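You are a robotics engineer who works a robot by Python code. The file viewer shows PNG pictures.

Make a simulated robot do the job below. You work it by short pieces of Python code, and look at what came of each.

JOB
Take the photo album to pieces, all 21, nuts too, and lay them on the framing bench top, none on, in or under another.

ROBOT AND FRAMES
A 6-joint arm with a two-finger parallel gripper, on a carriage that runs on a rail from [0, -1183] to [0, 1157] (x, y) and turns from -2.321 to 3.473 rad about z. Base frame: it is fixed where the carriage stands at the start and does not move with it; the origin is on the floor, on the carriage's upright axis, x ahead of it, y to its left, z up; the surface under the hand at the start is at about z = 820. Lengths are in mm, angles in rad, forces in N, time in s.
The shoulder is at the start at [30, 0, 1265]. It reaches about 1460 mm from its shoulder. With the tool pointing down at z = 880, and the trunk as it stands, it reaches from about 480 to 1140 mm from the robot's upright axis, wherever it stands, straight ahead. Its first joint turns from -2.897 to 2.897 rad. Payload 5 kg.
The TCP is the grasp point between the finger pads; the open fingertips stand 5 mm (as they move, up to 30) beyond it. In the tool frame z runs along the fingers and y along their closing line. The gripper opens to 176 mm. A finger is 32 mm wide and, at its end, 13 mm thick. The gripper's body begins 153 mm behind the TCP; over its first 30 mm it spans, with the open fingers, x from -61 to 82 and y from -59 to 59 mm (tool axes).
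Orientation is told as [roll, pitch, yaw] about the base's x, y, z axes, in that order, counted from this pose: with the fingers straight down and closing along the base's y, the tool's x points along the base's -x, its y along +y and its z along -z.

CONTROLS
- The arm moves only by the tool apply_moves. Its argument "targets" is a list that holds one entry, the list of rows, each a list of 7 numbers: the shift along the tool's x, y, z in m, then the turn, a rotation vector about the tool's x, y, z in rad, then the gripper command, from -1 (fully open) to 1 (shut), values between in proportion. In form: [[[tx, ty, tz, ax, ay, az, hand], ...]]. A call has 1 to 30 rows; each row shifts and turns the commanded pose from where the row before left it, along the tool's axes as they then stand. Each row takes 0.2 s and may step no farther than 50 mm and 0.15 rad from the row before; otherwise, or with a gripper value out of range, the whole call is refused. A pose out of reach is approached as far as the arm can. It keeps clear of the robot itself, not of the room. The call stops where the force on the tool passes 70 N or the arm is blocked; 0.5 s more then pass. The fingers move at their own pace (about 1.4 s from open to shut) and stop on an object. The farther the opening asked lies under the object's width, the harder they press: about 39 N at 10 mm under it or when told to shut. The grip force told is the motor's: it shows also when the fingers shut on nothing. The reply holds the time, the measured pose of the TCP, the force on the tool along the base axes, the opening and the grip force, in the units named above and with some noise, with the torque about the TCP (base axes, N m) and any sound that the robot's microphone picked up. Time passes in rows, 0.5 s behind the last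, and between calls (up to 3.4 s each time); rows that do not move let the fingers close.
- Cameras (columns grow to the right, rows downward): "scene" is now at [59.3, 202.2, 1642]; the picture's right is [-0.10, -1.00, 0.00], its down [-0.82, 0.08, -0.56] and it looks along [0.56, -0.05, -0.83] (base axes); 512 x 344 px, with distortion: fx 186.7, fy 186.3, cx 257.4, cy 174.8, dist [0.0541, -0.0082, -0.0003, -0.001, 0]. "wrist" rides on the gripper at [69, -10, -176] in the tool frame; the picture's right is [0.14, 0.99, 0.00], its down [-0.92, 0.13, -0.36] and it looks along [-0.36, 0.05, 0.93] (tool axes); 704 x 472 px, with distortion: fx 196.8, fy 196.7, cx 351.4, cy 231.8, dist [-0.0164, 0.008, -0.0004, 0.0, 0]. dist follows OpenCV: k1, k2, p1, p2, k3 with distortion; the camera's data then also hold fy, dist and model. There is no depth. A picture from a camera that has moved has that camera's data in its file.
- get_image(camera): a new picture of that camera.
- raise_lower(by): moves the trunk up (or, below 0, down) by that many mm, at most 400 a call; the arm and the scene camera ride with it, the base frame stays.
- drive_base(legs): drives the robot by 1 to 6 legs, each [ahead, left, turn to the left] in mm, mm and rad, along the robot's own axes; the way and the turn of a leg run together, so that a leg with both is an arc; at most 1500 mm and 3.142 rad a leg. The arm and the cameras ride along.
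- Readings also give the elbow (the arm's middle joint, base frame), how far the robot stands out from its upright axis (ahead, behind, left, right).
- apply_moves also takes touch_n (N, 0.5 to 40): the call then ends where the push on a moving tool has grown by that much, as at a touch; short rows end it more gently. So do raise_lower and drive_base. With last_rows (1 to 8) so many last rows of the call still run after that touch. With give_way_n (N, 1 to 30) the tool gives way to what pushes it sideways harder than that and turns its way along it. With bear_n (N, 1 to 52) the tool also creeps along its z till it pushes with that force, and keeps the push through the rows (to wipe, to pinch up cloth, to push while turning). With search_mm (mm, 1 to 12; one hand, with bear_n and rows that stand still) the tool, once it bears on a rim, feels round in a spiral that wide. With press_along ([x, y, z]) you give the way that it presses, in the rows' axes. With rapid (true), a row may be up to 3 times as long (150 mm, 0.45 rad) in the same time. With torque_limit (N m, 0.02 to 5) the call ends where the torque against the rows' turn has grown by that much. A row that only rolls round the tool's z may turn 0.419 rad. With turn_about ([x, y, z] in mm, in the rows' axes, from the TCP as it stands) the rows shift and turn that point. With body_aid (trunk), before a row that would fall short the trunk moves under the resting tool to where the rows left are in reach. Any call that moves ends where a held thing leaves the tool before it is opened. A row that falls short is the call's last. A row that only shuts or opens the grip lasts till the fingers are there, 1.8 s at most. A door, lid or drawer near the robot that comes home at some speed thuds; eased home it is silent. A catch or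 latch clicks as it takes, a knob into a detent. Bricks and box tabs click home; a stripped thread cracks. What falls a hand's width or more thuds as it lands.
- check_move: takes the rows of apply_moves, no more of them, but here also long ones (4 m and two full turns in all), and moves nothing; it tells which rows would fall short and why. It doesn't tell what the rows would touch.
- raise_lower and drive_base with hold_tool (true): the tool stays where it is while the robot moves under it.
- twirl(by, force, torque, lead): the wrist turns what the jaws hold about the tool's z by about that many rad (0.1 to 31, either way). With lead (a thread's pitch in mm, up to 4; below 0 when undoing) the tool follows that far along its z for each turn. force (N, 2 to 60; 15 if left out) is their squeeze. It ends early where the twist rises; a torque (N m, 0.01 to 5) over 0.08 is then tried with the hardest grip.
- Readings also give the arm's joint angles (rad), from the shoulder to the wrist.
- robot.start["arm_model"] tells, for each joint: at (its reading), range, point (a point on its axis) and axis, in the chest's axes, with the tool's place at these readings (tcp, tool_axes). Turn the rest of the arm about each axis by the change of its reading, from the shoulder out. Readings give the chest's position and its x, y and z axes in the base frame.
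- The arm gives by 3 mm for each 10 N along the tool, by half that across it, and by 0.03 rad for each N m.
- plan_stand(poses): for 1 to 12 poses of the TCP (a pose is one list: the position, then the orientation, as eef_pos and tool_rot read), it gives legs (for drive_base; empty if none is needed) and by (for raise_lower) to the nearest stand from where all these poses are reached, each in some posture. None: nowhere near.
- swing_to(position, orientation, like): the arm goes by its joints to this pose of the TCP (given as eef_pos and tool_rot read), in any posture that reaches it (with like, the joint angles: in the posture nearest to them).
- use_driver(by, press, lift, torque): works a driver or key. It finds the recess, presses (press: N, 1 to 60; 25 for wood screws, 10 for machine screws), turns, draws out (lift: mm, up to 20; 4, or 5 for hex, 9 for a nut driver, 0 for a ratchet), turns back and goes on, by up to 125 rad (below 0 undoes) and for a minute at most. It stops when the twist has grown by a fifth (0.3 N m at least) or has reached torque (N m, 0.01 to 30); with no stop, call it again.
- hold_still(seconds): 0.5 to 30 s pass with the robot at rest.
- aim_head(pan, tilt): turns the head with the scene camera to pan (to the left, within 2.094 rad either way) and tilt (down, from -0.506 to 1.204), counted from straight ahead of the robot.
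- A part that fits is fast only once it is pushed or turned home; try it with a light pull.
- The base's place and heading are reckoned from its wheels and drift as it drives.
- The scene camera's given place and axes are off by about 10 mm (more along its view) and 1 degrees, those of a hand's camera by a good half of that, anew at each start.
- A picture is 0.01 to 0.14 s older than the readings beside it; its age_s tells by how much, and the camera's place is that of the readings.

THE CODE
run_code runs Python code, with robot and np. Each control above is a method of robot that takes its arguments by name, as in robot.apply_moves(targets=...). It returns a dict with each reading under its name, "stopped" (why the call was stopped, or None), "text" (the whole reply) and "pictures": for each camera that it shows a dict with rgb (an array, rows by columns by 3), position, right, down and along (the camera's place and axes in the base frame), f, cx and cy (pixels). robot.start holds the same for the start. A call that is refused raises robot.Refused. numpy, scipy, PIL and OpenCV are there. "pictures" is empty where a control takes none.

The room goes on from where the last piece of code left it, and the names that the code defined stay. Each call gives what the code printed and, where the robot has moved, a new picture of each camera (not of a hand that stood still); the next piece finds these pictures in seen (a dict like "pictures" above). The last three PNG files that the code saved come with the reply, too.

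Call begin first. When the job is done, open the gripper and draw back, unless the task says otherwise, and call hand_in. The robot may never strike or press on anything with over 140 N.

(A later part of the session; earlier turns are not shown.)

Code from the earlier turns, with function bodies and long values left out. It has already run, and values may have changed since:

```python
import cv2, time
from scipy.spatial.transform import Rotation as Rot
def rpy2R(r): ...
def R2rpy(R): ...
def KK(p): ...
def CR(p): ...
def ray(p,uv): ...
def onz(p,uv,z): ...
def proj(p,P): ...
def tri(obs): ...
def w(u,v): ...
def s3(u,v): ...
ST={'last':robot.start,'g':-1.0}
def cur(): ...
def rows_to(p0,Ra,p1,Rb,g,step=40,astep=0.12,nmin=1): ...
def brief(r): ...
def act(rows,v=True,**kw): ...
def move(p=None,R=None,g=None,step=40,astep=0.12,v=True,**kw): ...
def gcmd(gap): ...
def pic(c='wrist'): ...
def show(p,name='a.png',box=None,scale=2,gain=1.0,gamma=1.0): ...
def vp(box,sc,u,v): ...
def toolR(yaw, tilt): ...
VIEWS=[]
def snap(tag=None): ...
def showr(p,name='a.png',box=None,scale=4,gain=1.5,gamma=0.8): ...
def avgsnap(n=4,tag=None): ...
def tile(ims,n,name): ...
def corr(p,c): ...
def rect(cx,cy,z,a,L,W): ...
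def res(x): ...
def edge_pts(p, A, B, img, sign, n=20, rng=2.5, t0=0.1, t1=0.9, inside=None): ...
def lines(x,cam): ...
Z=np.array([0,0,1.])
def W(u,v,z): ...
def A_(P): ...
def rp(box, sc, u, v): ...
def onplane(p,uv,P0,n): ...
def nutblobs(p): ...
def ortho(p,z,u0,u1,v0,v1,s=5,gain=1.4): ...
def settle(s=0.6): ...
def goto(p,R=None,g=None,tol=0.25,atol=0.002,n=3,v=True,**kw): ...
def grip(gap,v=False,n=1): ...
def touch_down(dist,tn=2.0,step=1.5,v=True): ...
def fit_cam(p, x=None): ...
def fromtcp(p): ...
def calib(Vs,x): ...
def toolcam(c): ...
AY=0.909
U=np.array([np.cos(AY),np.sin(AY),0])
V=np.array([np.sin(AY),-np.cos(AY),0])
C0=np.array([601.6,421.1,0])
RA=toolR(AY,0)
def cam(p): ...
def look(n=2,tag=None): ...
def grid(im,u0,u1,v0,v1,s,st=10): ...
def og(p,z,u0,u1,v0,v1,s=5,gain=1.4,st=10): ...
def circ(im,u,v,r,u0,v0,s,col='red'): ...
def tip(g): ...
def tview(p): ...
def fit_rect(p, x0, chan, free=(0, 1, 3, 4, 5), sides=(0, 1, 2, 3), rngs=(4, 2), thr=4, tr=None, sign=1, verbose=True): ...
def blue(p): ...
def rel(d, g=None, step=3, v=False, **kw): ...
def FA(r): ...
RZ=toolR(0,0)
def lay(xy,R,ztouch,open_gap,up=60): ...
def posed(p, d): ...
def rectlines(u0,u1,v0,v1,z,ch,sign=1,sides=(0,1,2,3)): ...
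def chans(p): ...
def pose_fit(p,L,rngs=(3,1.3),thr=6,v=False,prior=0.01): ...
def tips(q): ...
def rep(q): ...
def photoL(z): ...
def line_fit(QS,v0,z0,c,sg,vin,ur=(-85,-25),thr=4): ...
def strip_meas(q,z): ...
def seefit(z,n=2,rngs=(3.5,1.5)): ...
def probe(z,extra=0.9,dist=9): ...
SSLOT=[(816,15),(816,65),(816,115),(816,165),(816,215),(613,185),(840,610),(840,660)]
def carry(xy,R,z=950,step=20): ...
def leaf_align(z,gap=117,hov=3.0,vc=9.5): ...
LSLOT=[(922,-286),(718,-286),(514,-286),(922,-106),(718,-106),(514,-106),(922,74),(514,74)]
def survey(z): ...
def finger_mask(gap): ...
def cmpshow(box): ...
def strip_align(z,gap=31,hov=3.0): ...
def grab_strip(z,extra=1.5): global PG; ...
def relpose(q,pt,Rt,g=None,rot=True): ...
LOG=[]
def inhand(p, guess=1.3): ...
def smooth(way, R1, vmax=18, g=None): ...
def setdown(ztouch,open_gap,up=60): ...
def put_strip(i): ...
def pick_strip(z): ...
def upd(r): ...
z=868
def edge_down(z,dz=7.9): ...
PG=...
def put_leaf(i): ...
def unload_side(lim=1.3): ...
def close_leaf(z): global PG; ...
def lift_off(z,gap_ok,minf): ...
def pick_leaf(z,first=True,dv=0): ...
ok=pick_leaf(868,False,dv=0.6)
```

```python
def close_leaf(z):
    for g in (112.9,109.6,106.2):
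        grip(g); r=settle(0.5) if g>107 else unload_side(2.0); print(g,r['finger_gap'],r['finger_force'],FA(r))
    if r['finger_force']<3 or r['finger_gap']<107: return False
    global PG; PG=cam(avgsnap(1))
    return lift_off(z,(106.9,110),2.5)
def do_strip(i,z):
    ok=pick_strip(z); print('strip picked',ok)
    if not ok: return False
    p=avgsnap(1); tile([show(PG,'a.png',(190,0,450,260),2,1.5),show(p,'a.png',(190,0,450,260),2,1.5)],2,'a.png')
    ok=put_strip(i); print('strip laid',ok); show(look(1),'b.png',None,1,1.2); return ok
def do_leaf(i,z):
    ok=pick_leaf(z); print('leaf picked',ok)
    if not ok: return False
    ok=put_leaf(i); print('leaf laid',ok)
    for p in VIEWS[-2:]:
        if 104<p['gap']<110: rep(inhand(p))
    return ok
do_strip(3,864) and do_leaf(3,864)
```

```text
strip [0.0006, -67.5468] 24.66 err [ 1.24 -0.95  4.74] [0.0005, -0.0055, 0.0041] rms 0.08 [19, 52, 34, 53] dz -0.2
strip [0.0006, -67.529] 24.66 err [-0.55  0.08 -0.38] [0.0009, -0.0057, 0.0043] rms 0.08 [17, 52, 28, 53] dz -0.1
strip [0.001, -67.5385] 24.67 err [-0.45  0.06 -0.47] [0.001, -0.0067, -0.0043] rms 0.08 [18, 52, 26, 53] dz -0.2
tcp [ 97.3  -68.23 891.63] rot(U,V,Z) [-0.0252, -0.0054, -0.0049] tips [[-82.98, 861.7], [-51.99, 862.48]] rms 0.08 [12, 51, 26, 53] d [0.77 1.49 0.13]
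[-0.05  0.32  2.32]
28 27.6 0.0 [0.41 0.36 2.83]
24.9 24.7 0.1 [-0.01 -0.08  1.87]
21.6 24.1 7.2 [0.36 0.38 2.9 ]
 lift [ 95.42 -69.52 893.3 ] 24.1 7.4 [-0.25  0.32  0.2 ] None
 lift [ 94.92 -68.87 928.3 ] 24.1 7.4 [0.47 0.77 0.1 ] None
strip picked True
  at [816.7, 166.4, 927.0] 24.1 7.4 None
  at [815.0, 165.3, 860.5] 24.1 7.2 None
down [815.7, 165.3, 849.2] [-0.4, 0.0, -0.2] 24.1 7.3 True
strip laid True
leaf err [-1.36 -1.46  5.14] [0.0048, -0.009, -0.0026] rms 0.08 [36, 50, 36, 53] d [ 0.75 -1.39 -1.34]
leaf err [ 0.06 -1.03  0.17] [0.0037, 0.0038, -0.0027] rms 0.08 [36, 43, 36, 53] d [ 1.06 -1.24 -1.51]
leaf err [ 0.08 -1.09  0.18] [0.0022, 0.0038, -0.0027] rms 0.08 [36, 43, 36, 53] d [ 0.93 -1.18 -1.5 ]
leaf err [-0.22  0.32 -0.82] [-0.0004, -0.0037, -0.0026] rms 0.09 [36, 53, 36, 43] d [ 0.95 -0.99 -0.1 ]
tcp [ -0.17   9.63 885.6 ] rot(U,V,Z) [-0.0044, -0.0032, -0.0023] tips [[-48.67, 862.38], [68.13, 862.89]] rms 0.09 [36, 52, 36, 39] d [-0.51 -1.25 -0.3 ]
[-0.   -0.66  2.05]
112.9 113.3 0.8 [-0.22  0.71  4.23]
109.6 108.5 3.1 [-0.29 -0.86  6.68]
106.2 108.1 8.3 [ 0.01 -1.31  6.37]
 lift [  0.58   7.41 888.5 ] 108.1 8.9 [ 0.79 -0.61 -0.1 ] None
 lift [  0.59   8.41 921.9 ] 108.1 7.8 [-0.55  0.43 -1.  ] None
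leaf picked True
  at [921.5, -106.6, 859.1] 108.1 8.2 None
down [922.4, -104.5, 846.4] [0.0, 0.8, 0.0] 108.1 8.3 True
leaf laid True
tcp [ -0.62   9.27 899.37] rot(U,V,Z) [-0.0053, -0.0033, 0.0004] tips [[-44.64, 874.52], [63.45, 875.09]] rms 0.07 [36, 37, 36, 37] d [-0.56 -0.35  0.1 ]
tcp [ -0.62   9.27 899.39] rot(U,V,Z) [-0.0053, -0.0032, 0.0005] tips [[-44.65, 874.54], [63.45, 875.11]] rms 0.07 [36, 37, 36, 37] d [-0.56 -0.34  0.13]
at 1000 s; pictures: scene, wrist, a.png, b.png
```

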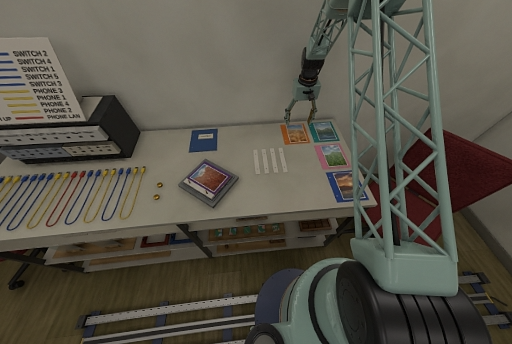

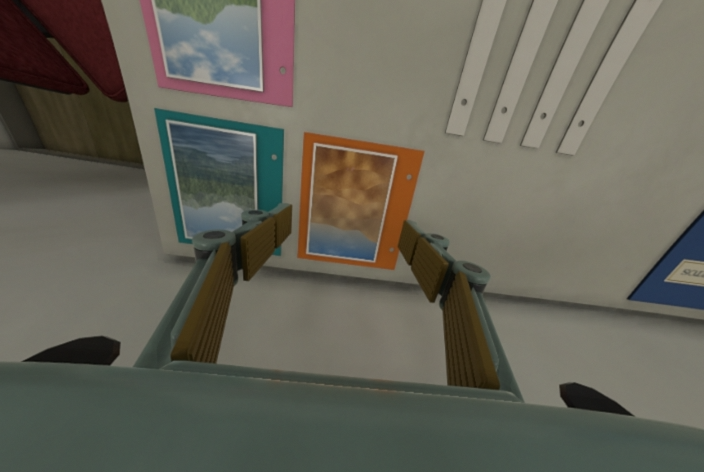

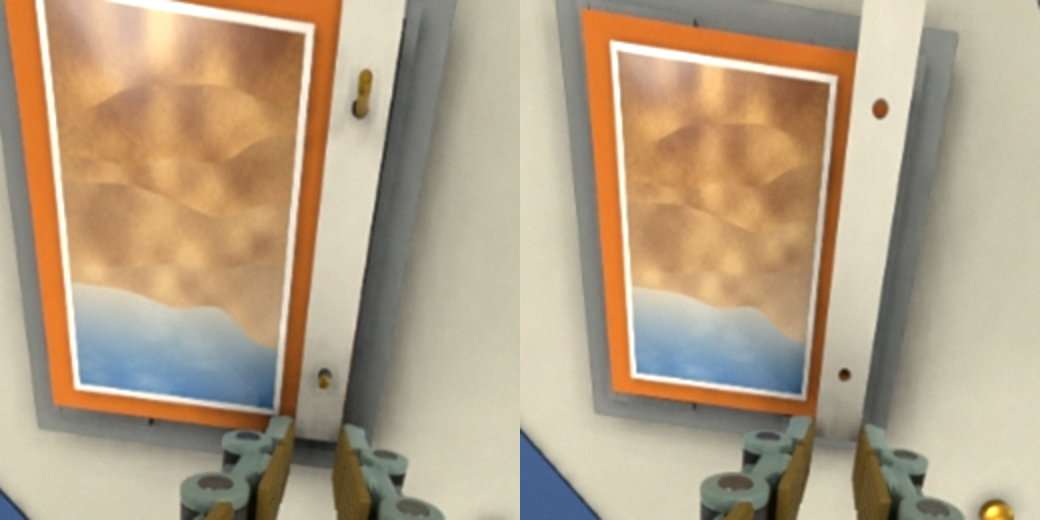

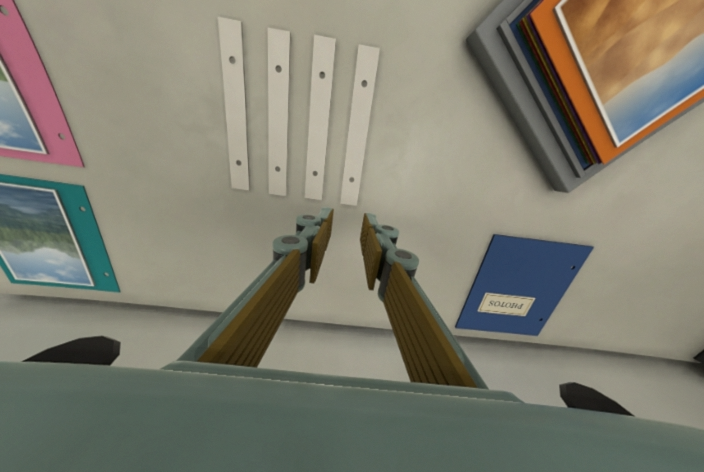

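```python
do_strip(4,860.5) and do_leaf(4,860.5)
```

```text
strip [0.0019, -67.7773] 24.77 err [-1.98  1.45  0.46] [0.0035, -0.0039, -0.003] rms 0.09 [22, 53, 25, 53] dz -0.6
strip [0.0011, -67.7455] 24.77 err [ 0.44 -0.19  0.42] [0.0027, -0.0028, -0.003] rms 0.08 [15, 52, 33, 53] dz -1.3
tcp [ 99.3  -68.47 887.83] rot(U,V,Z) [-0.0246, -0.0032, -0.004] tips [[-83.28, 857.91], [-52.19, 858.67]] rms 0.08 [5, 50, 30, 53] d [ 1.41  1.61 -0.37]
[0.04 0.17 2.49]
28 28.0 0.1 [ 0.11 -0.29  2.57]
24.9 25.0 0.4 [0.17 0.03 2.52]
21.6 23.8 5.9 [-0.19  0.23  3.13]
 lift [ 97.31 -68.07 887.1 ] 23.8 5.8 [-0.14 -0.02 -0.2 ] None
 lift [ 98.93 -67.3  928.6 ] 23.8 5.9 [-0.34 -0.11  1.  ] None
strip picked True
  at [815.3, 213.1, 926.1] 23.8 6.0 None
  at [815.2, 214.1, 862.3] 23.8 5.6 None
down [815.4, 213.9, 848.8] [-0.1, -0.2, 0.7] 23.8 6.1 True
strip laid True
leaf err [ 0.23 -1.51  4.86] [-0.0027, -0.0039, -0.0059] rms 0.09 [36, 51, 36, 53] d [-0.31  0.3   0.59]
leaf err [-0.69 -0.76  0.13] [-0.0005, 0.0044, -0.0064] rms 0.09 [36, 47, 36, 53] d [-1.38  0.11 -1.04]
leaf err [-0.13  0.12  0.17] [0.0004, 0.0039, -0.0059] rms 0.09 [36, 53, 36, 48] d [ 0.65 -0.59 -0.91]
tcp [  0.59   8.81 882.01] rot(U,V,Z) [-0.0027, 0.0033, 0.0037] tips [[-49.47, 858.87], [67.22, 859.18]] rms 0.08 [36, 44, 36, 43] d [ 0.72 -1.15 -0.39]
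[0.43 0.59 2.34]
112.9 112.8 0.6 [-0.3  -0.04  2.5 ]
109.6 108.0 2.1 [-0.02 -0.37  5.12]
106.2 108.0 6.6 [-0.16 -0.29  5.8 ]
 lift [  1.72   7.91 885.3 ] 108.0 6.0 [ 0.01 -0.64 -0.7 ] None
 lift [  1.12   9.9  922.3 ] 108.0 5.9 [-0.62 -0.15 -0.4 ] None
leaf picked True
  at [715.0, -98.5, 863.0] 108.0 6.3 None
down [717.2, -99.0, 846.8] [-0.4, 0.4, 0.1] 108.0 6.5 True
leaf laid True
tcp [  0.61   9.24 899.06] rot(U,V,Z) [-0.0055, 0.001, 0.0003] tips [[-44.63, 874.18], [63.37, 874.77]] rms 0.07 [36, 36, 36, 37] d [ 0.16  0.64 -0.22]
tcp [  0.66   9.2  899.15] rot(U,V,Z) [-0.0064, -0.0012, 0.0004] tips [[-44.64, 874.22], [63.35, 874.91]] rms 0.08 [36, 36, 36, 37] d [ 0.17  0.71 -0.13]
at 1069 s; pictures: scene, wrist, a.png, b.png
```

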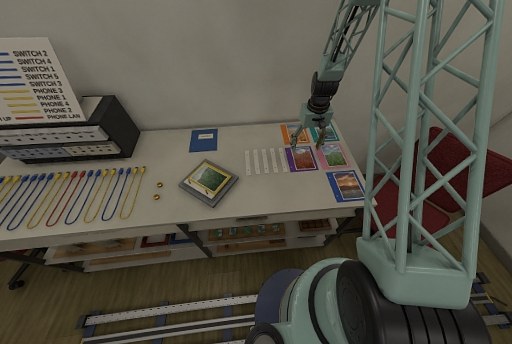

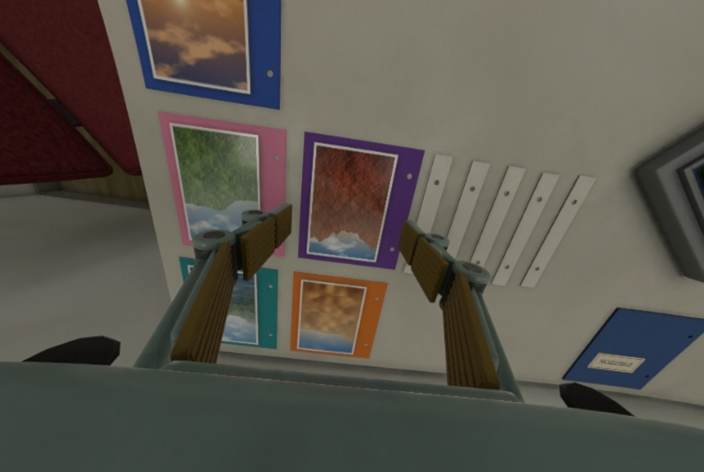

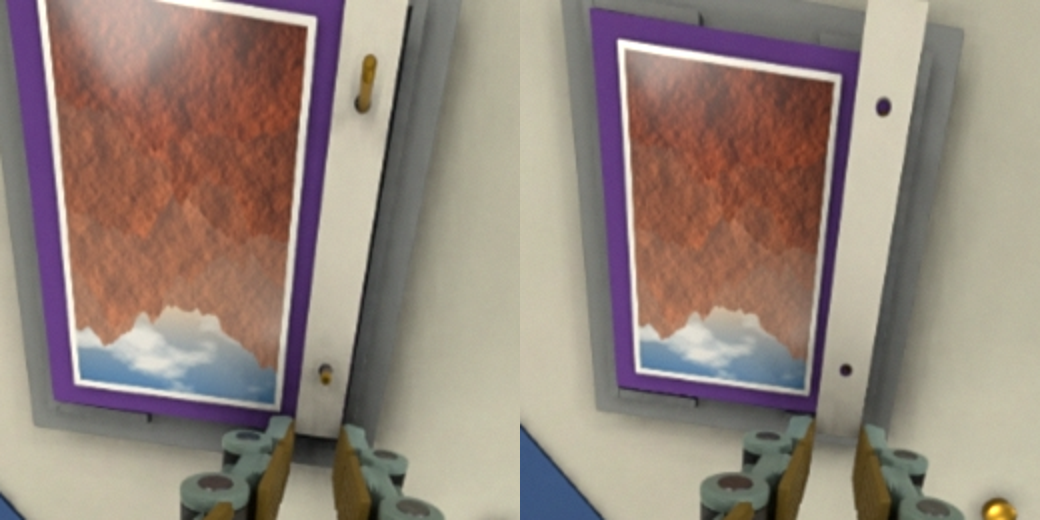

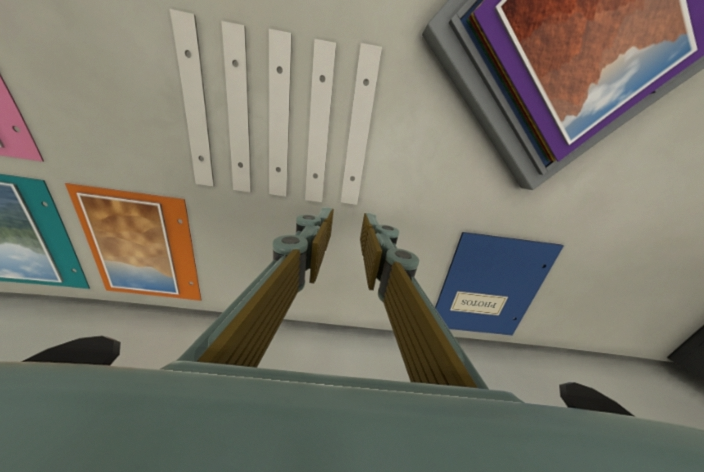

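```python
SSLOT[5:]=[(842,690),(842,645),(842,600)]
print(robot.check_move(targets=[rows_to(*cur(),np.array([842,690,845.]),RZ,ST['g'],step=2000,astep=3)])['text'])
do_strip(5,856.7) and do_leaf(5,856.7)
```

```text
every row is in reach
strip [0.0011, -68.0316] 24.64 err [ 1.35 -1.5   4.09] [0.0071, 0.0067, 0.0026] rms 0.09 [13, 51, 35, 53] dz -0.3
strip [0.0013, -68.0327] 24.63 err [ 0.09 -0.19  0.75] [0.0027, -0.0011, 0.0025] rms 0.09 [15, 51, 33, 53] dz 0.5
tcp [ 97.55 -68.15 884.33] rot(U,V,Z) [-0.0241, 0.0007, 0.0018] tips [[-82.58, 854.45], [-52.29, 855.18]] rms 0.08 [8, 51, 27, 53] d [ 0.39  1.83 -0.07]
[ 0.52 -0.6   4.24]
28 27.5 0.1 [-0.44  0.14  4.62]
24.9 24.3 0.0 [-0.15  0.99  4.44]
21.6 24.0 8.7 [-0.01 -0.24  2.87]
 lift [ 95.82 -67.54 884.4 ] 24.0 8.8 [ 0.64  0.01 -0.4 ] None
 lift [ 96.15 -67.93 927.7 ] 24.0 8.1 [ 0.02 -0.14  0.8 ] None
strip picked True
  at [840.2, 688.2, 927.1] 24.0 8.7 None
  at [843.8, 690.5, 861.1] 24.0 8.4 None
down [843.6, 691.7, 849.1] [-0.7, 0.2, 0.2] 24.0 8.7 True
strip laid True
leaf err [-2.51  1.6   4.59] [-0.0051, -0.0022, -0.0137] rms 0.07 [36, 53, 36, 45] d [-0.14 -1.08  0.32]
leaf err [-0.25  0.12  0.1 ] [0.0004, -0.0061, -0.0003] rms 0.08 [36, 53, 36, 49] d [ 0.28 -1.28  0.32]
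tcp [  0.4    9.05 878.9 ] rot(U,V,Z) [-0.0001, -0.0059, -0.0009] tips [[-49.3, 855.91], [67.4, 855.92]] rms 0.08 [36, 47, 36, 44] d [-0.42 -1.05 -0.  ]
[-0.13  0.1   0.36]
tcp [  0.4    8.97 878.59] rot(U,V,Z) [-0.0025, -0.0057, -0.0008] tips [[-49.33, 855.46], [67.37, 855.75]] rms 0.08 [36, 48, 36, 42] d [-0.38 -1.   -0.01]
[-0.38 -0.6   1.9 ]
112.9 113.3 0.6 [-0.62 -0.32  4.66]
109.6 108.4 3.4 [-0.65 -0.31  7.34]
106.2 108.2 7.6 [-0.33 -0.68  6.89]
 lift [  0.97   8.24 880.  ] 108.2 7.3 [-0.18  0.26  0.1 ] None
 lift [  1.53   9.45 921.9 ] 108.2 7.2 [ 0.38 -0.17 -0.2 ] None
leaf picked True
  at [513.5, -106.1, 862.3] 108.2 7.1 None
down [514.8, -106.4, 846.7] [-0.4, 0.2, 0.1] 108.2 7.1 True
leaf laid True
tcp [ -0.21   9.32 899.52] rot(U,V,Z) [-0.0039, -0.0081, 0.0021] tips [[-44.69, 874.76], [63.51, 875.19]] rms 0.07 [36, 37, 36, 37] d [-0.27 -0.05  0.27]
tcp [ -0.22   9.3  899.57] rot(U,V,Z) [-0.0039, -0.0079, 0.002] tips [[-44.7, 874.81], [63.5, 875.23]] rms 0.07 [36, 37, 36, 37] d [-0.29 -0.05  0.32]
at 1139 s; pictures: scene, wrist, a.png, b.png
```

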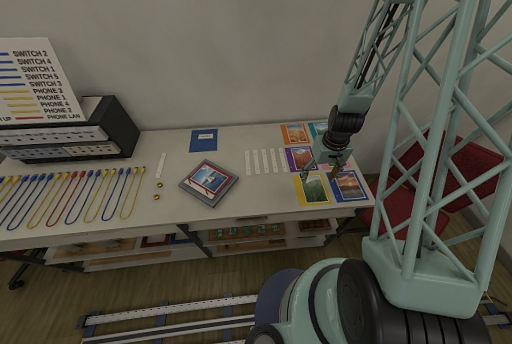

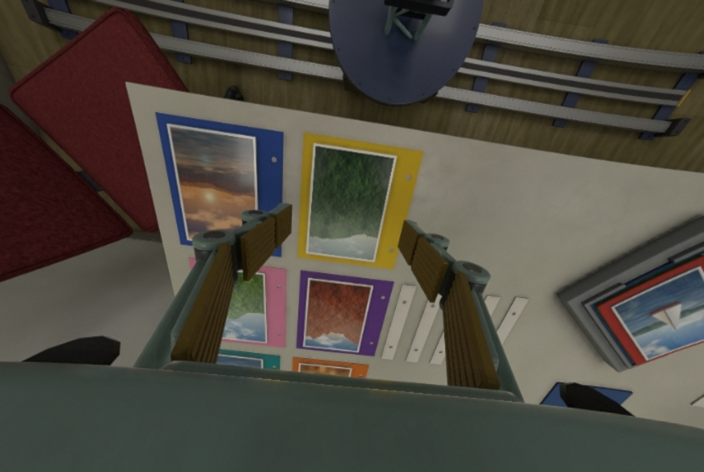

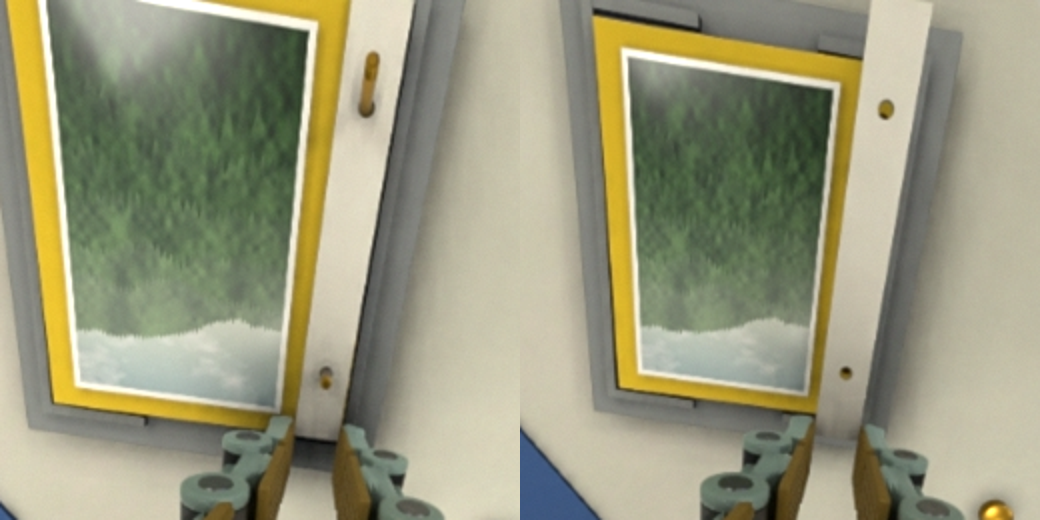

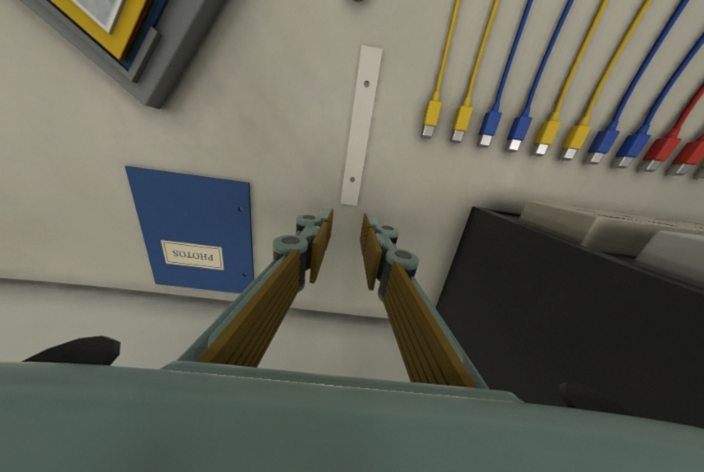

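```python
do_strip(6,852.7) and do_leaf(6,852.7)
```

```text
strip [0.0012, -67.9398] 24.79 err [ 1.94 -0.82  1.37] [0.0026, 0.0103, -0.0014] rms 0.08 [8, 51, 35, 53] dz 0.1
strip [0.0016, -67.9455] 24.8 err [0.27 0.23 0.35] [0.0029, 0.0098, -0.0011] rms 0.08 [11, 51, 32, 53] dz 1.1
strip [0.0013, -67.9388] 24.78 err [0.37 0.2  0.16] [-0.0025, 0.0011, -0.0015] rms 0.08 [14, 52, 32, 53] dz 0.9
tcp [ 97.5  -67.72 880.35] rot(U,V,Z) [-0.0278, 0.0019, -0.0027] tips [[-82.44, 850.38], [-51.35, 851.24]] rms 0.07 [9, 51, 26, 53] d [1.19 1.83 1.45]
[ 0.2  -0.42  2.69]
28 27.9 0.0 [0.11 0.53 2.74]
24.9 24.7 0.0 [0.17 0.44 2.49]
21.6 24.6 7.4 [ 0.16 -0.16  3.1 ]
 lift [ 96.98 -66.55 881.6 ] 24.1 7.6 [-0.55  0.43 -0.5 ] None
 lift [ 95.33 -65.9  927.5 ] 24.3 7.2 [ 0.1 -0.2 -1. ] None
strip picked True
  at [844.2, 647.1, 925.6] 24.3 7.3 None
  at [841.2, 643.6, 862.3] 24.3 8.0 None
down [839.6, 643.4, 850.5] [0.8, -0.1, -0.3] 24.3 7.5 True
strip laid True
leaf err [ 8.97  2.11 -2.75] [-0.0112, -0.0308, 0.0066] rms 0.09 [36, 53, 36, 38] d [  4.81   5.87 -10.62]
leaf err [174.01   0.49   2.17] [0.0092, 0.0307, 0.0014] rms 0.07 [28, 29] d [113.85 142.66  -5.3 ]
leaf err [-186.69    7.98    2.85] [0.0025, -0.0085, 0.0425] rms 0.18 [3, 19, 2] d [ 7.1  -9.9  -3.43]
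leaf err [ 3.97 -1.26  9.56] [0.0011, -0.0016, -0.0463] rms 0.76 [3, 3, 5] d [0.98 0.09 5.08]
not aligned
leaf picked False
at 1201 s; pictures: scene, wrist, a.png, b.png
```

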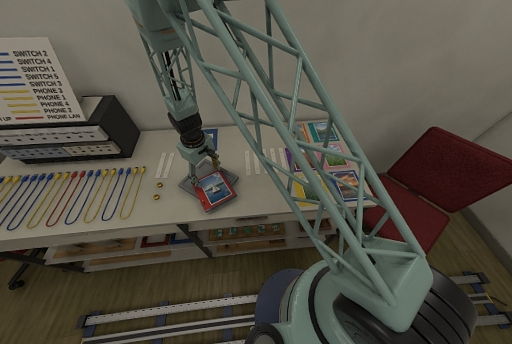

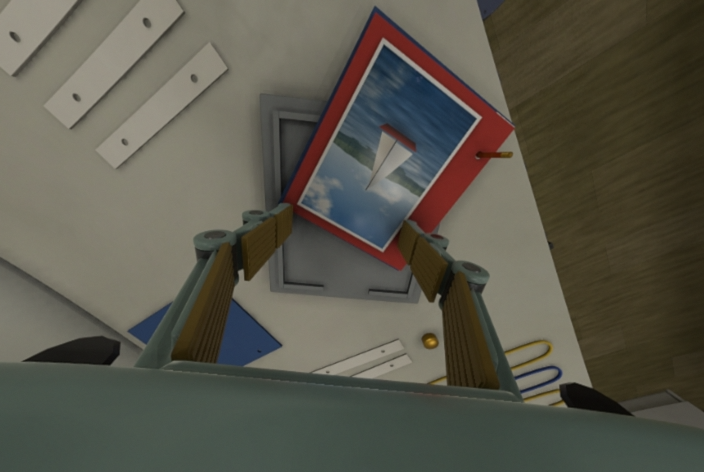

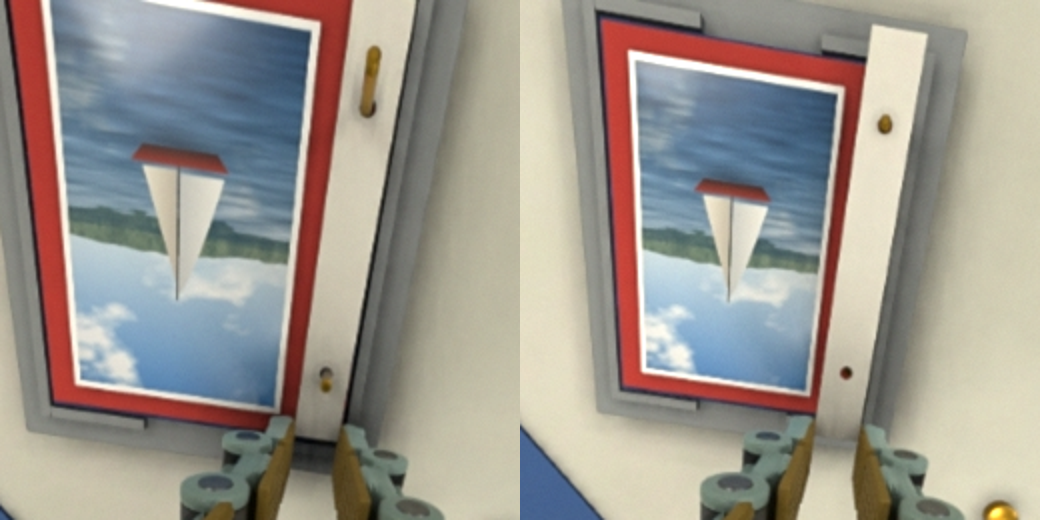

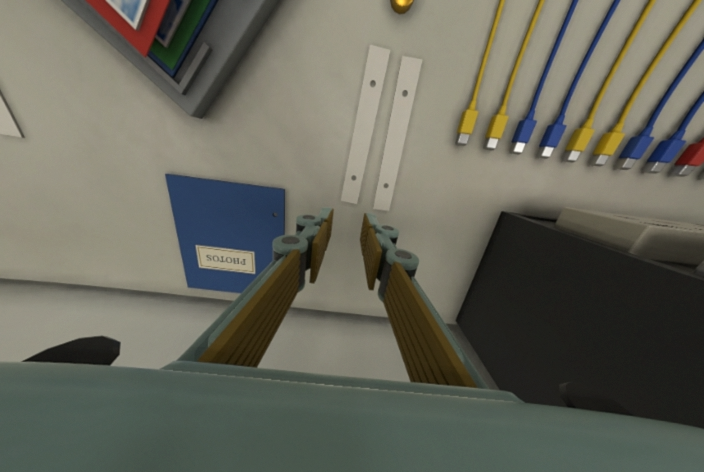

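```python
for r in LOG[-22:]: print(r['t'],A_(r['eef_pos']),r['tool_rot'],r['force'],r['finger_gap'],r['stopped'])
r=settle(); print(FA(r))
r=rel([0,0,60],step=3,touch_n=3,v=True)
p=look(3); show(p,'a.png',(200,0,560,330),3.5,1.4)
```

```text
1157.6 [ 96.98 -66.55 881.6 ] [-0.027, -0.005, 0.908] [0.0, -0.7, -0.5] 24.1 None
1162.7 [ 95.33 -65.9  927.5 ] [-0.027, -0.005, 0.908] [-0.1, 0.2, -1.0] 24.3 None
1167.2 [327.38  52.5  925.6 ] [0.002, 0.002, 0.001] [-0.3, -0.3, -0.7] 24.3 None
1168.9 [322.77  52.28 862.3 ] [-0.001, -0.002, -0.005] [0.0, 0.7, 0.5] 24.3 None
1171.4 [321.63  51.14 850.5 ] [-0.001, -0.002, -0.005] [0.8, -0.1, -0.3] 24.3 stopped in row 10: the force on the tool changed by as much as was asked; the commanded pose now lies on the row's line, as far along as the tool got
1172.0 [321.51  50.99 850.8 ] [-0.001, -0.002, -0.005] [0.7, 0.6, 0.2] 32.8 None
1172.6 [321.51  50.99 850.8 ] [-0.001, -0.002, -0.005] [-0.4, 0.0, -0.2] 32.8 None
1173.8 [323.02  51.96 860.6 ] [-0.001, -0.002, -0.005] [0.3, 0.5, 0.9] 32.8 None
1174.8 [321.15  53.29 922.3 ] [0.001, -0.003, -0.005] [-0.3, 0.5, -0.9] 32.8 None
1175.4 [321.31  53.17 922.6 ] [-0.001, -0.002, -0.005] [-0.2, 0.2, 0.6] 32.8 None
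1177.7 [ -0.13  10.24 940.1 ] [0.006, -0.004, 0.913] [-1.2, 0.8, 1.0] 116.7 None
1179.4 [  1.2   10.98 885.4 ] [0.005, 0.002, 0.911] [0.8, 0.0, 4.1] 117.4 None
1180.0 [  1.39  11.22 885.1 ] [0.003, 0.002, 0.911] [-0.4, 0.9, 7.7] 117.6 None
1180.7 [  1.39  11.22 885.  ] [0.003, 0.002, 0.911] [0.8, -0.3, 7.6] 117.6 None
1182.3 [ -9.14   8.77 884.7 ] [0.009, -0.022, 0.907] [0.2, -0.2, -0.1] 116.8 None
1182.9 [ -8.5    7.64 884.6 ] [0.009, -0.022, 0.907] [0.7, -0.4, -0.3] 116.8 None
1189.3 [-157.68    5.71  883.1 ] [0.002, 0.0, 0.903] [0.3, 0.3, -0.2] 116.8 None
1190.9 [-182.95    5.49  883.6 ] [0.001, 0.007, 0.904] [-0.2, -0.5, 0.7] 116.8 None
1191.5 [-183.25    5.59  883.4 ] [0.001, 0.007, 0.903] [0.2, -0.7, -0.2] 116.8 None
1197.9 [-36.63   7.49 882.7 ] [0.007, 0.001, 0.875] [0.0, 0.1, 0.0] 116.3 None
1200.0 [  3.23   7.24 881.5 ] [0.002, -0.001, 0.866] [0.0, -0.6, 0.4] 116.9 None
1200.6 [  3.29   7.32 881.6 ] [0.001, -0.002, 0.866] [0.4, -0.3, 0.2] 116.9 None
[0.02 0.22 0.11]
t 1205.6 pos [607.7, 419.7, 941.9] rot [0.0, -0.002, 0.866] F [-0.1, 0.2, 0.2] T [0.02, -0.03, -0.03] gap 116.9 ff 0.0 stop None
at 1206 s; pictures: scene, wrist, a.png
```

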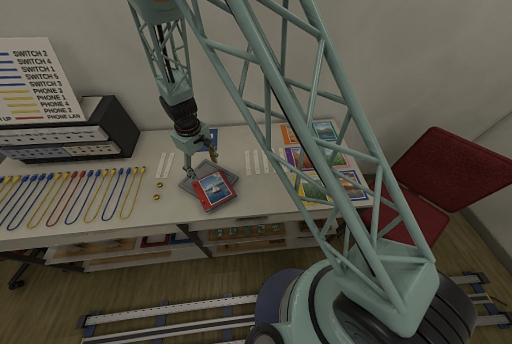

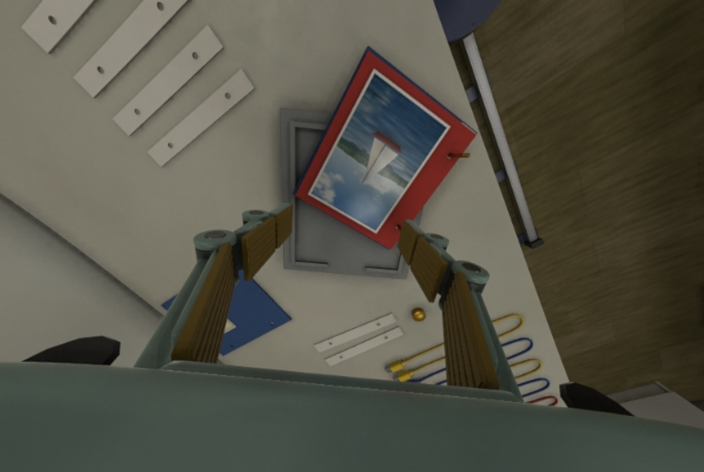

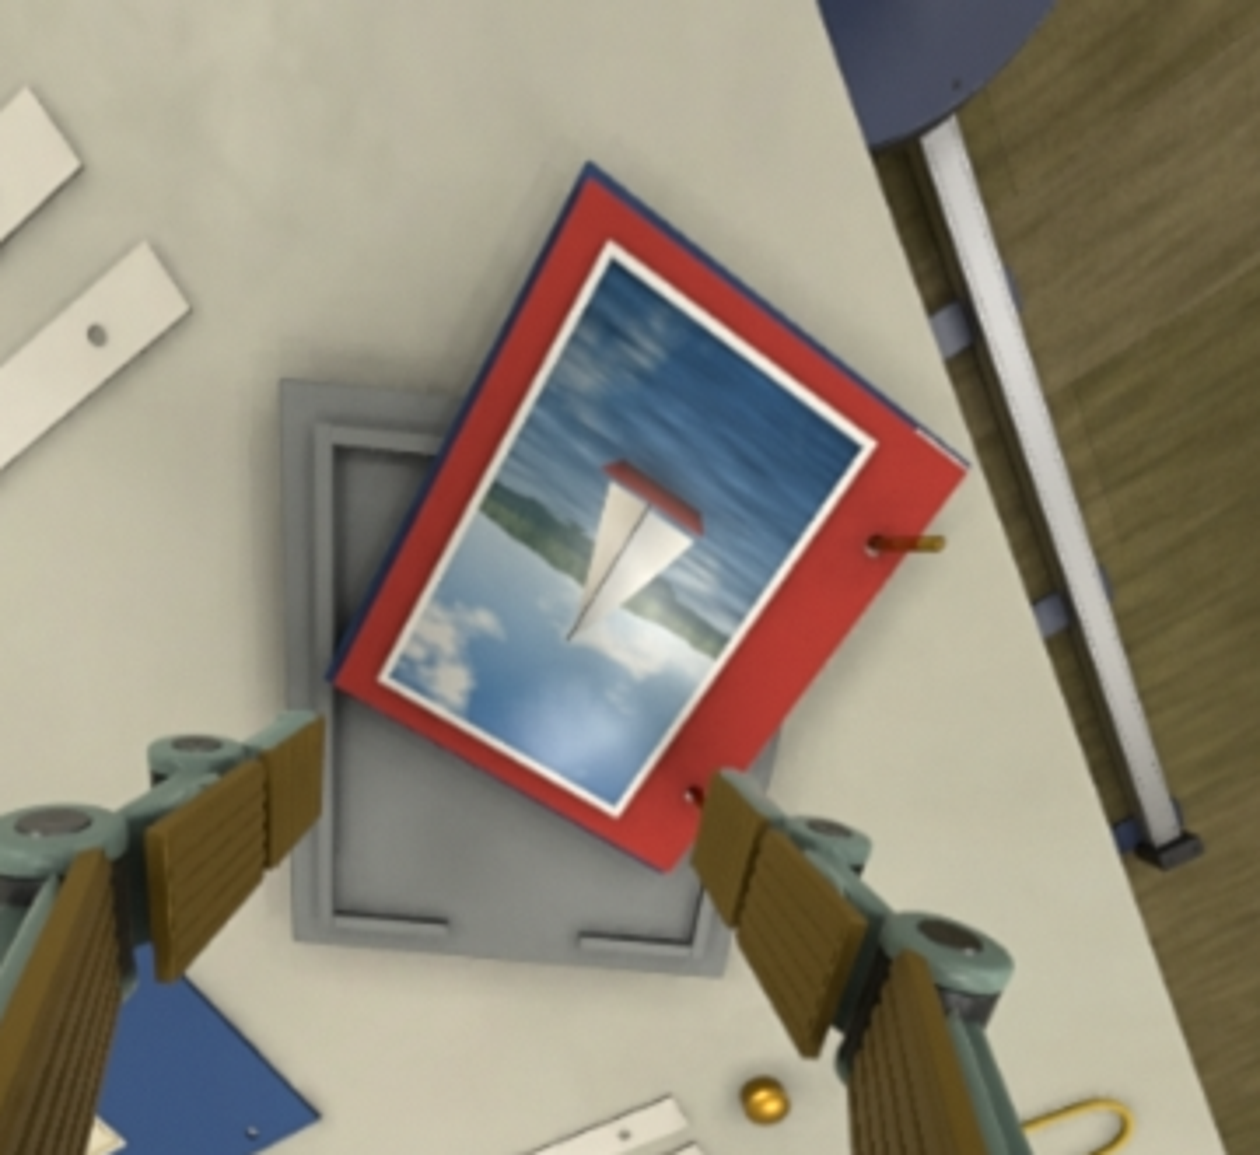

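```python
FR0=(AY,C0.copy())
def setframe(a,c):
    global AY,C0,U,V,RA
    AY=a; C0=np.array([c[0],c[1],0.]); U=np.array([np.cos(AY),np.sin(AY),0]); V=np.array([np.sin(AY),-np.cos(AY),0]); RA=toolR(AY,0)
def pnp(p,uv,obj):
    c=np.array(obj,float); ok,rv,tv=cv2.solvePnP(c,np.array(uv,float),KK(p),np.array(p['dist']),flags=cv2.SOLVEPNP_ITERATIVE)
    Rm=CR(p)@cv2.Rodrigues(rv)[0]; t=p['position']+CR(p)@tv.ravel(); return Rm,t
uv=[vp((200,0),3.5,*a) for a in [(876,443),(610,240),(378,681),(617,818)]]
Rm,t=pnp(p,uv,[[-80.8,45.7,0],[-80.8,-64.7,0],[80.8,-64.7,0],[80.8,45.7,0]])
print(Rm,t,np.arctan2(Rm[1,0],Rm[0,0]))
print('centre in the holder frame',A_(t))
print('holder',A_(onz(p,[vp((200,0),3.5,*a) for a in [(281,380),(295,940),(724,975)]],840.5)))
print('rim in',A_(onz(p,[vp((200,0),3.5,*a) for a in [(334,446),(334,912),(695,945)]],846)))
move([660,360,1000],toolR(AY+1.5708,0.3),g=-1,v=False)
move([715,334,963],toolR(AY+1.5708,0.8),v=False)
r=move(W(-60,70,925),toolR(AY+1.45,1.15),step=20,astep=0.06)
p=look(4,'fore5'); showr(p,'a.png',(170,40,530,240),5,1.8,0.8); PF=p
```

```text
[[ 0.89 -0.45 -0.01]
 [ 0.45  0.89 -0.  ]
 [ 0.01 -0.    1.  ]] [539.37 393.16 857.39] 0.4659435839089184
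centre in the holder frame [-60.28 -31.92 857.39]
holder [[-114.92  101.01  840.5 ]
 [ 115.31  101.4   840.5 ]
 [ 115.33 -105.07  840.5 ]]
rim in [[-95.23  80.92 846.  ]
 [ 95.1   81.49 846.  ]
 [ 96.65 -85.95 846.  ]]
t 1212.7 pos [619.4, 329.8, 923.5] rot [-0.025, -1.154, 2.377] F [0.6, 0.1, 0.1] T [-0.02, -0.02, 0.0] gap 175.7 ff 0.0 stop None
at 1213 s; pictures: scene, wrist, a.png
```

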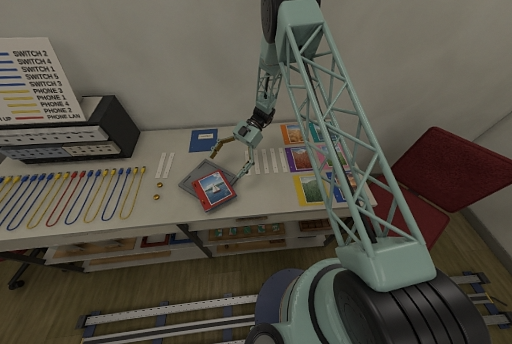

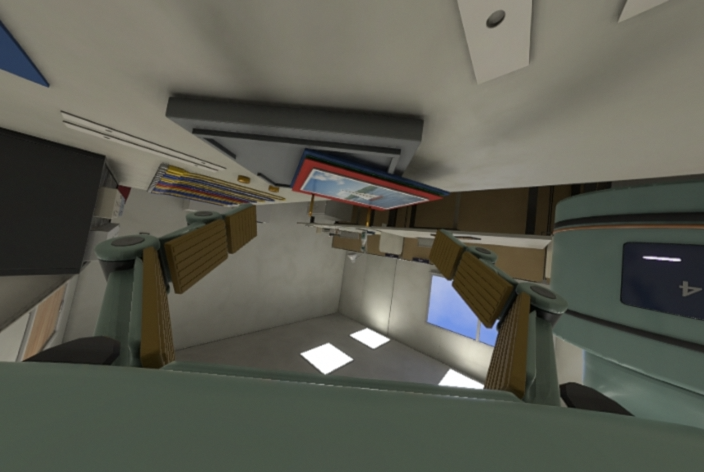

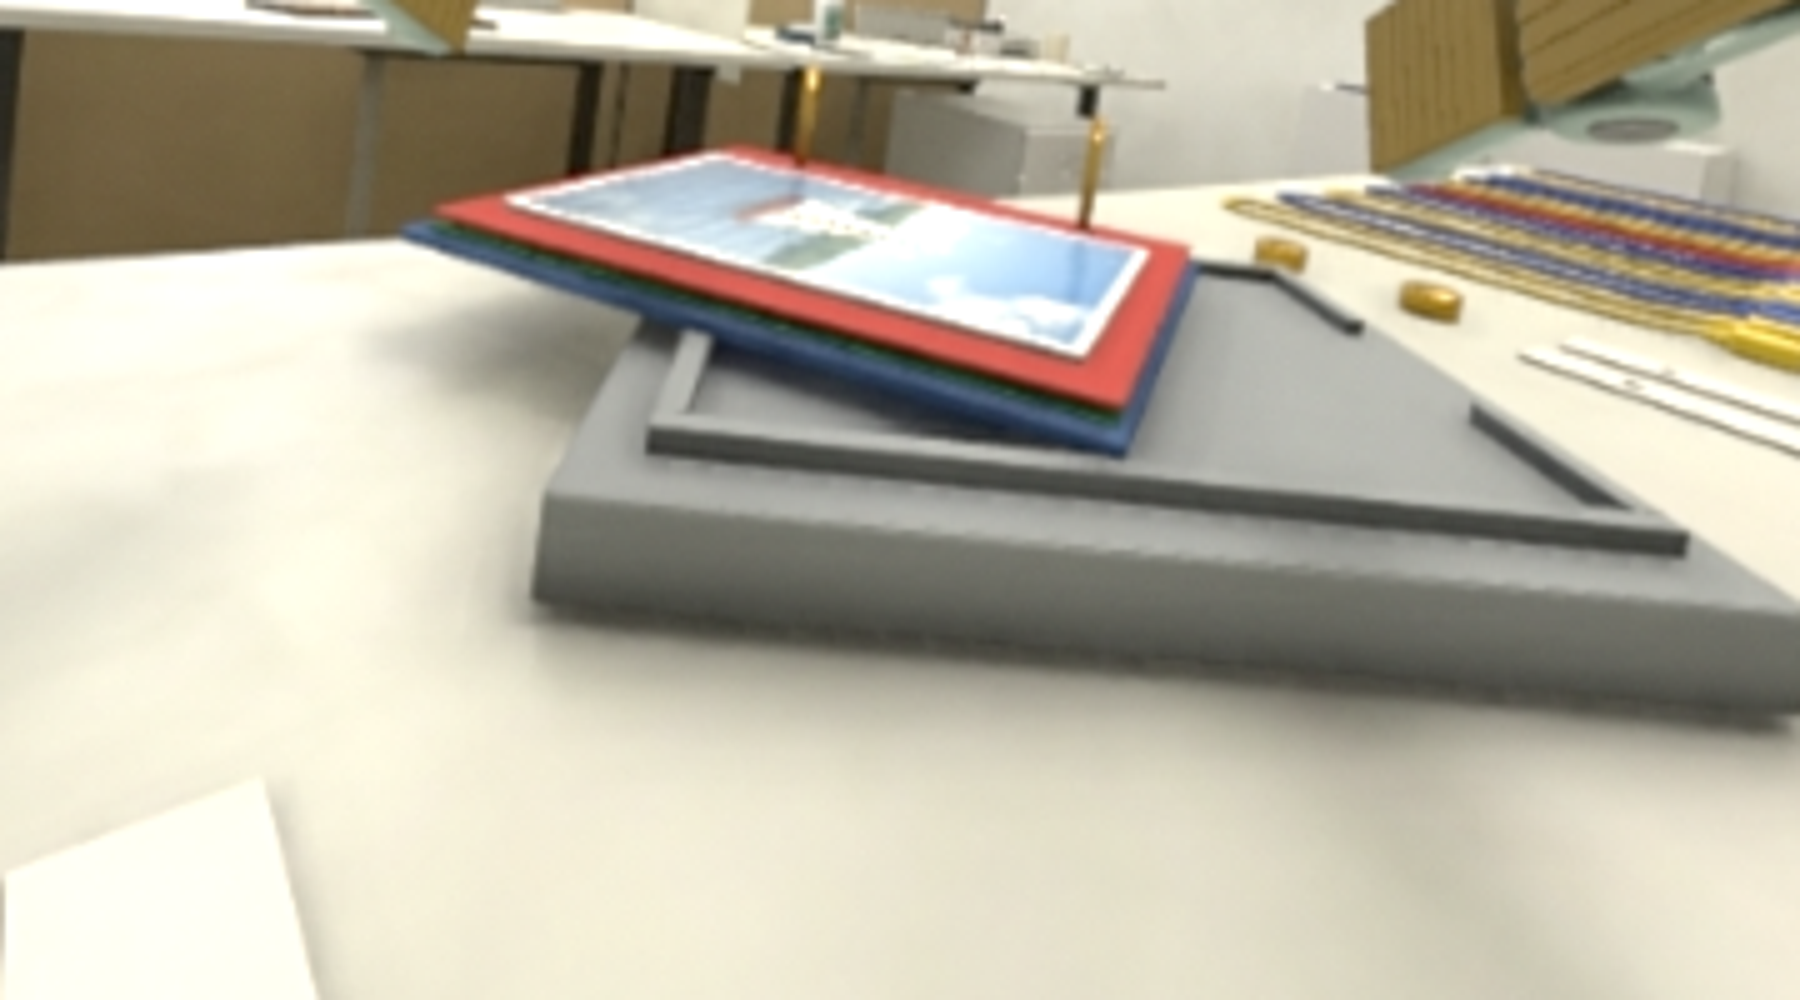

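```python
move([660,360,1000],toolR(AY+1.5708,0.5),step=25,astep=0.1,v=False)
setframe(0.466,t)
def seefit(z,n=2,rngs=(3.5,1.5)):
    p=look(n); q=pose_fit(p,photoL(z),rngs=rngs)
    if sum(k>=18 for k in q['n'])<3 or np.linalg.norm(q['d'][:3])>7 or np.abs(q['d'][3:]).max()>0.04 or q['rms']>0.3:
        show(p,'a.png',None,2,1.3); raise RuntimeError('bad fit %s %s %.2f'%(q['n'],q['d'],q['rms']))
    return q
_relpose=relpose
def relpose(q,pt,Rt,g=None,rot=True):
    if np.linalg.norm((np.array(pt)-q['tcp'])[:2])>6: raise RuntimeError('correction too large')
    return _relpose(q,pt,Rt)
move(W(0,9.5,960),RA,g=gcmd(117),v=False); goto(W(0,9.5,935),RA,n=0)
p=look(3); x=fit_rect(p,[0,9.5,857.4,0,161.6,110.4],chans(p)['min'],free=(0,1,2,3),rngs=(3,1.3))
og(p,857.4,-125,125,-110,110,4).save('a.png')
```

```text
t 1221.8 pos [544.5, 384.3, 935.3] rot [0.004, 0.003, 0.471] F [0.6, 0.1, -0.6] T [-0.01, -0.02, 0.01] gap 116.8 ff 0.0 stop None
rect [2.265, 10.942, 858.763, -0.002, 161.6, 110.4] rms 0.08 [(0, 21), (1, 21), (2, 21), (3, 21)]
at 1222 s; pictures: scene, wrist, a.png
```

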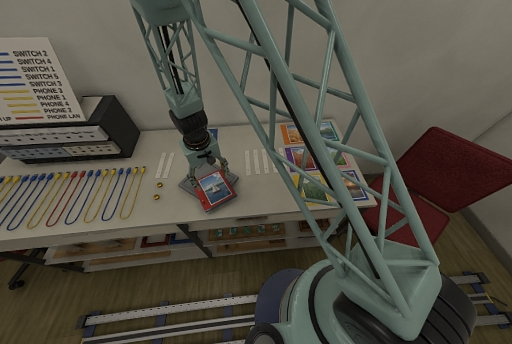

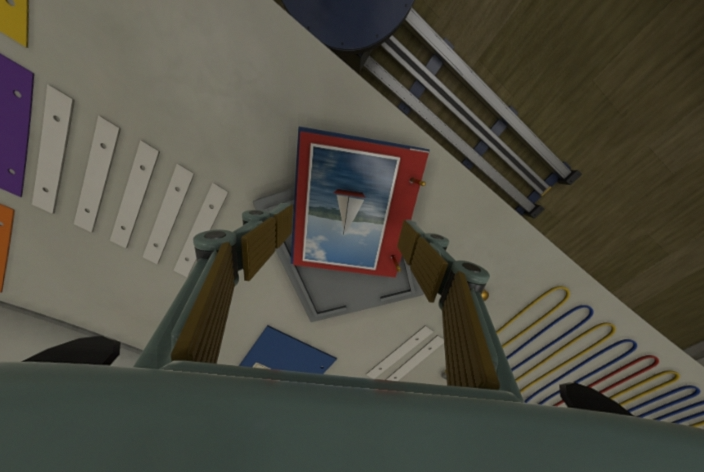

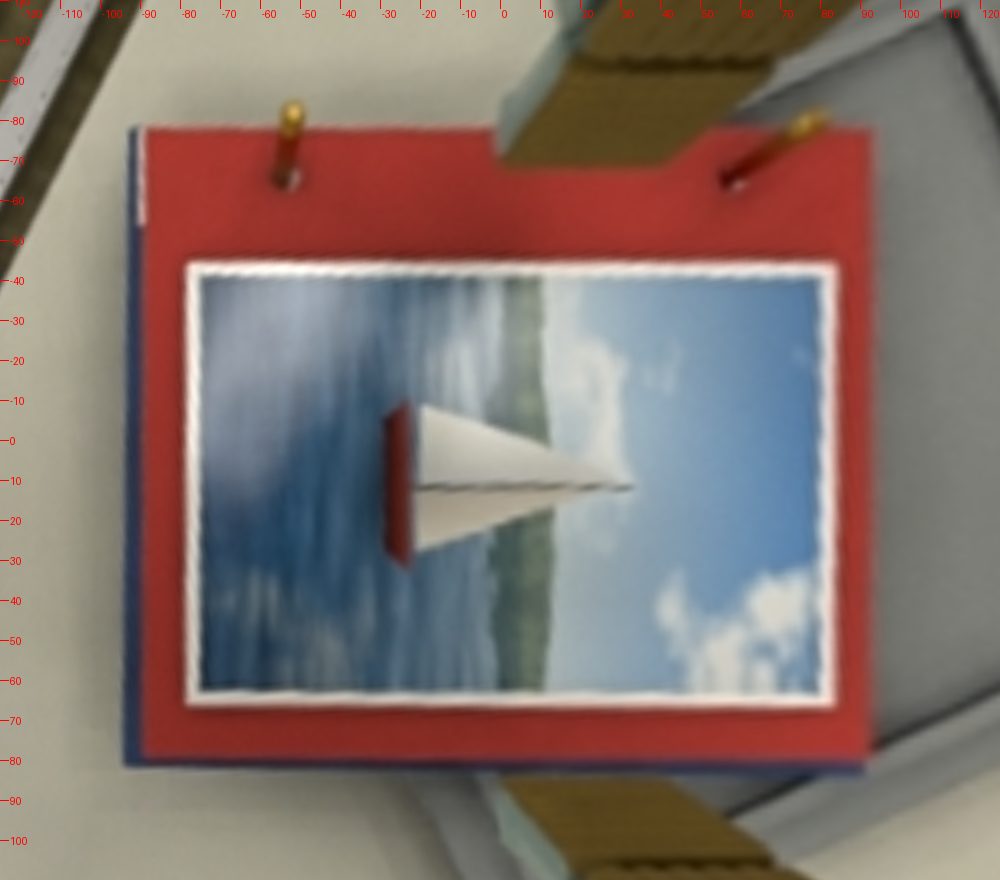

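```python
setframe(0.465,W(1.5,1.0,0))
LIFT=908
def lift_off(z,gap_ok,minf):
    need=LIFT-(z-2.5)
    for d,st,tn in ((3,1.0,None),(need-3,2.0,4)):
        r=rel([0,0,d],step=st,**({'touch_n':tn} if tn else {})); s=r['stopped']
        print(' lift',A_(r['eef_pos']),r['finger_gap'],r['finger_force'],FA(r),s)
        if s or r['finger_force']<minf or not gap_ok[0]<r['finger_gap']<gap_ok[1] or np.linalg.norm(r['force'])>3.2: return False
    return True
def pick_leaf2(z):
    goto(W(0,9.5,z+tip(117)+9),RA,n=0,v=False,step=5,touch_n=3)
    return pick_leaf(z,False)
ok=pick_leaf2(858); print(ok)
p=cam(avgsnap(1)); tile([show(PG,'a.png',(250,80,480,320),4,1.5),show(p,'a.png',(250,80,480,320),4,1.5)],2,'a.png')
if ok: rep(inhand(PG)); rep(inhand(p))
```

```text
leaf err [ 1.35 -0.89  3.53] [-0.0054, -0.0004, -0.0009] rms 0.09 [36, 53, 36, 53] d [ 0.64 -0.47 -1.24]
leaf err [ 0.7  -0.01 -0.27] [-0.0049, -0.0001, -0.0009] rms 0.08 [36, 53, 36, 46] d [-0.44  0.16 -1.55]
leaf err [ 0.73 -0.01 -0.28] [-0.0012, -0.0071, 0.0076] rms 0.08 [36, 53, 36, 49] d [-0.43  0.17 -1.56]
leaf err [-0.15 -0.52  0.7 ] [0.002, 0.0045, -0.0011] rms 0.08 [36, 51, 36, 53] d [-0.74 -0.07 -0.28]
tcp [ -0.28   8.72 879.88] rot(U,V,Z) [0.0001, 0.0045, -0.0015] tips [[-49.68, 856.92], [67.12, 856.91]] rms 0.08 [36, 43, 36, 46] d [-0.18  0.12 -0.72]
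[ 0.18 -0.36  1.76]
112.9 113.4 0.6 [-0.16 -0.63  2.92]
109.6 110.2 0.3 [-0.16 -0.41  4.65]
106.2 107.8 6.1 [0.08 0.15 4.78]
 lift [ -0.76   9.62 882.1 ] 107.8 5.2 [ 0.72 -0.31 -1.  ] None
 lift [ -0.4   10.92 934.2 ] 107.8 5.5 [-0.04 -0.36 -0.7 ] None
True
tcp [ -0.03   9.28 899.43] rot(U,V,Z) [-0.0036, -0.0043, 0.0019] tips [[-44.53, 874.62], [63.27, 875.01]] rms 0.07 [36, 36, 36, 37] d [-0.13  0.18  0.11]
tcp [ -0.03   9.28 899.49] rot(U,V,Z) [-0.0032, -0.0047, 0.0019] tips [[-44.54, 874.71], [63.26, 875.05]] rms 0.07 [36, 36, 36, 37] d [-0.13  0.18  0.18]
at 1244 s; pictures: scene, wrist, a.png
```

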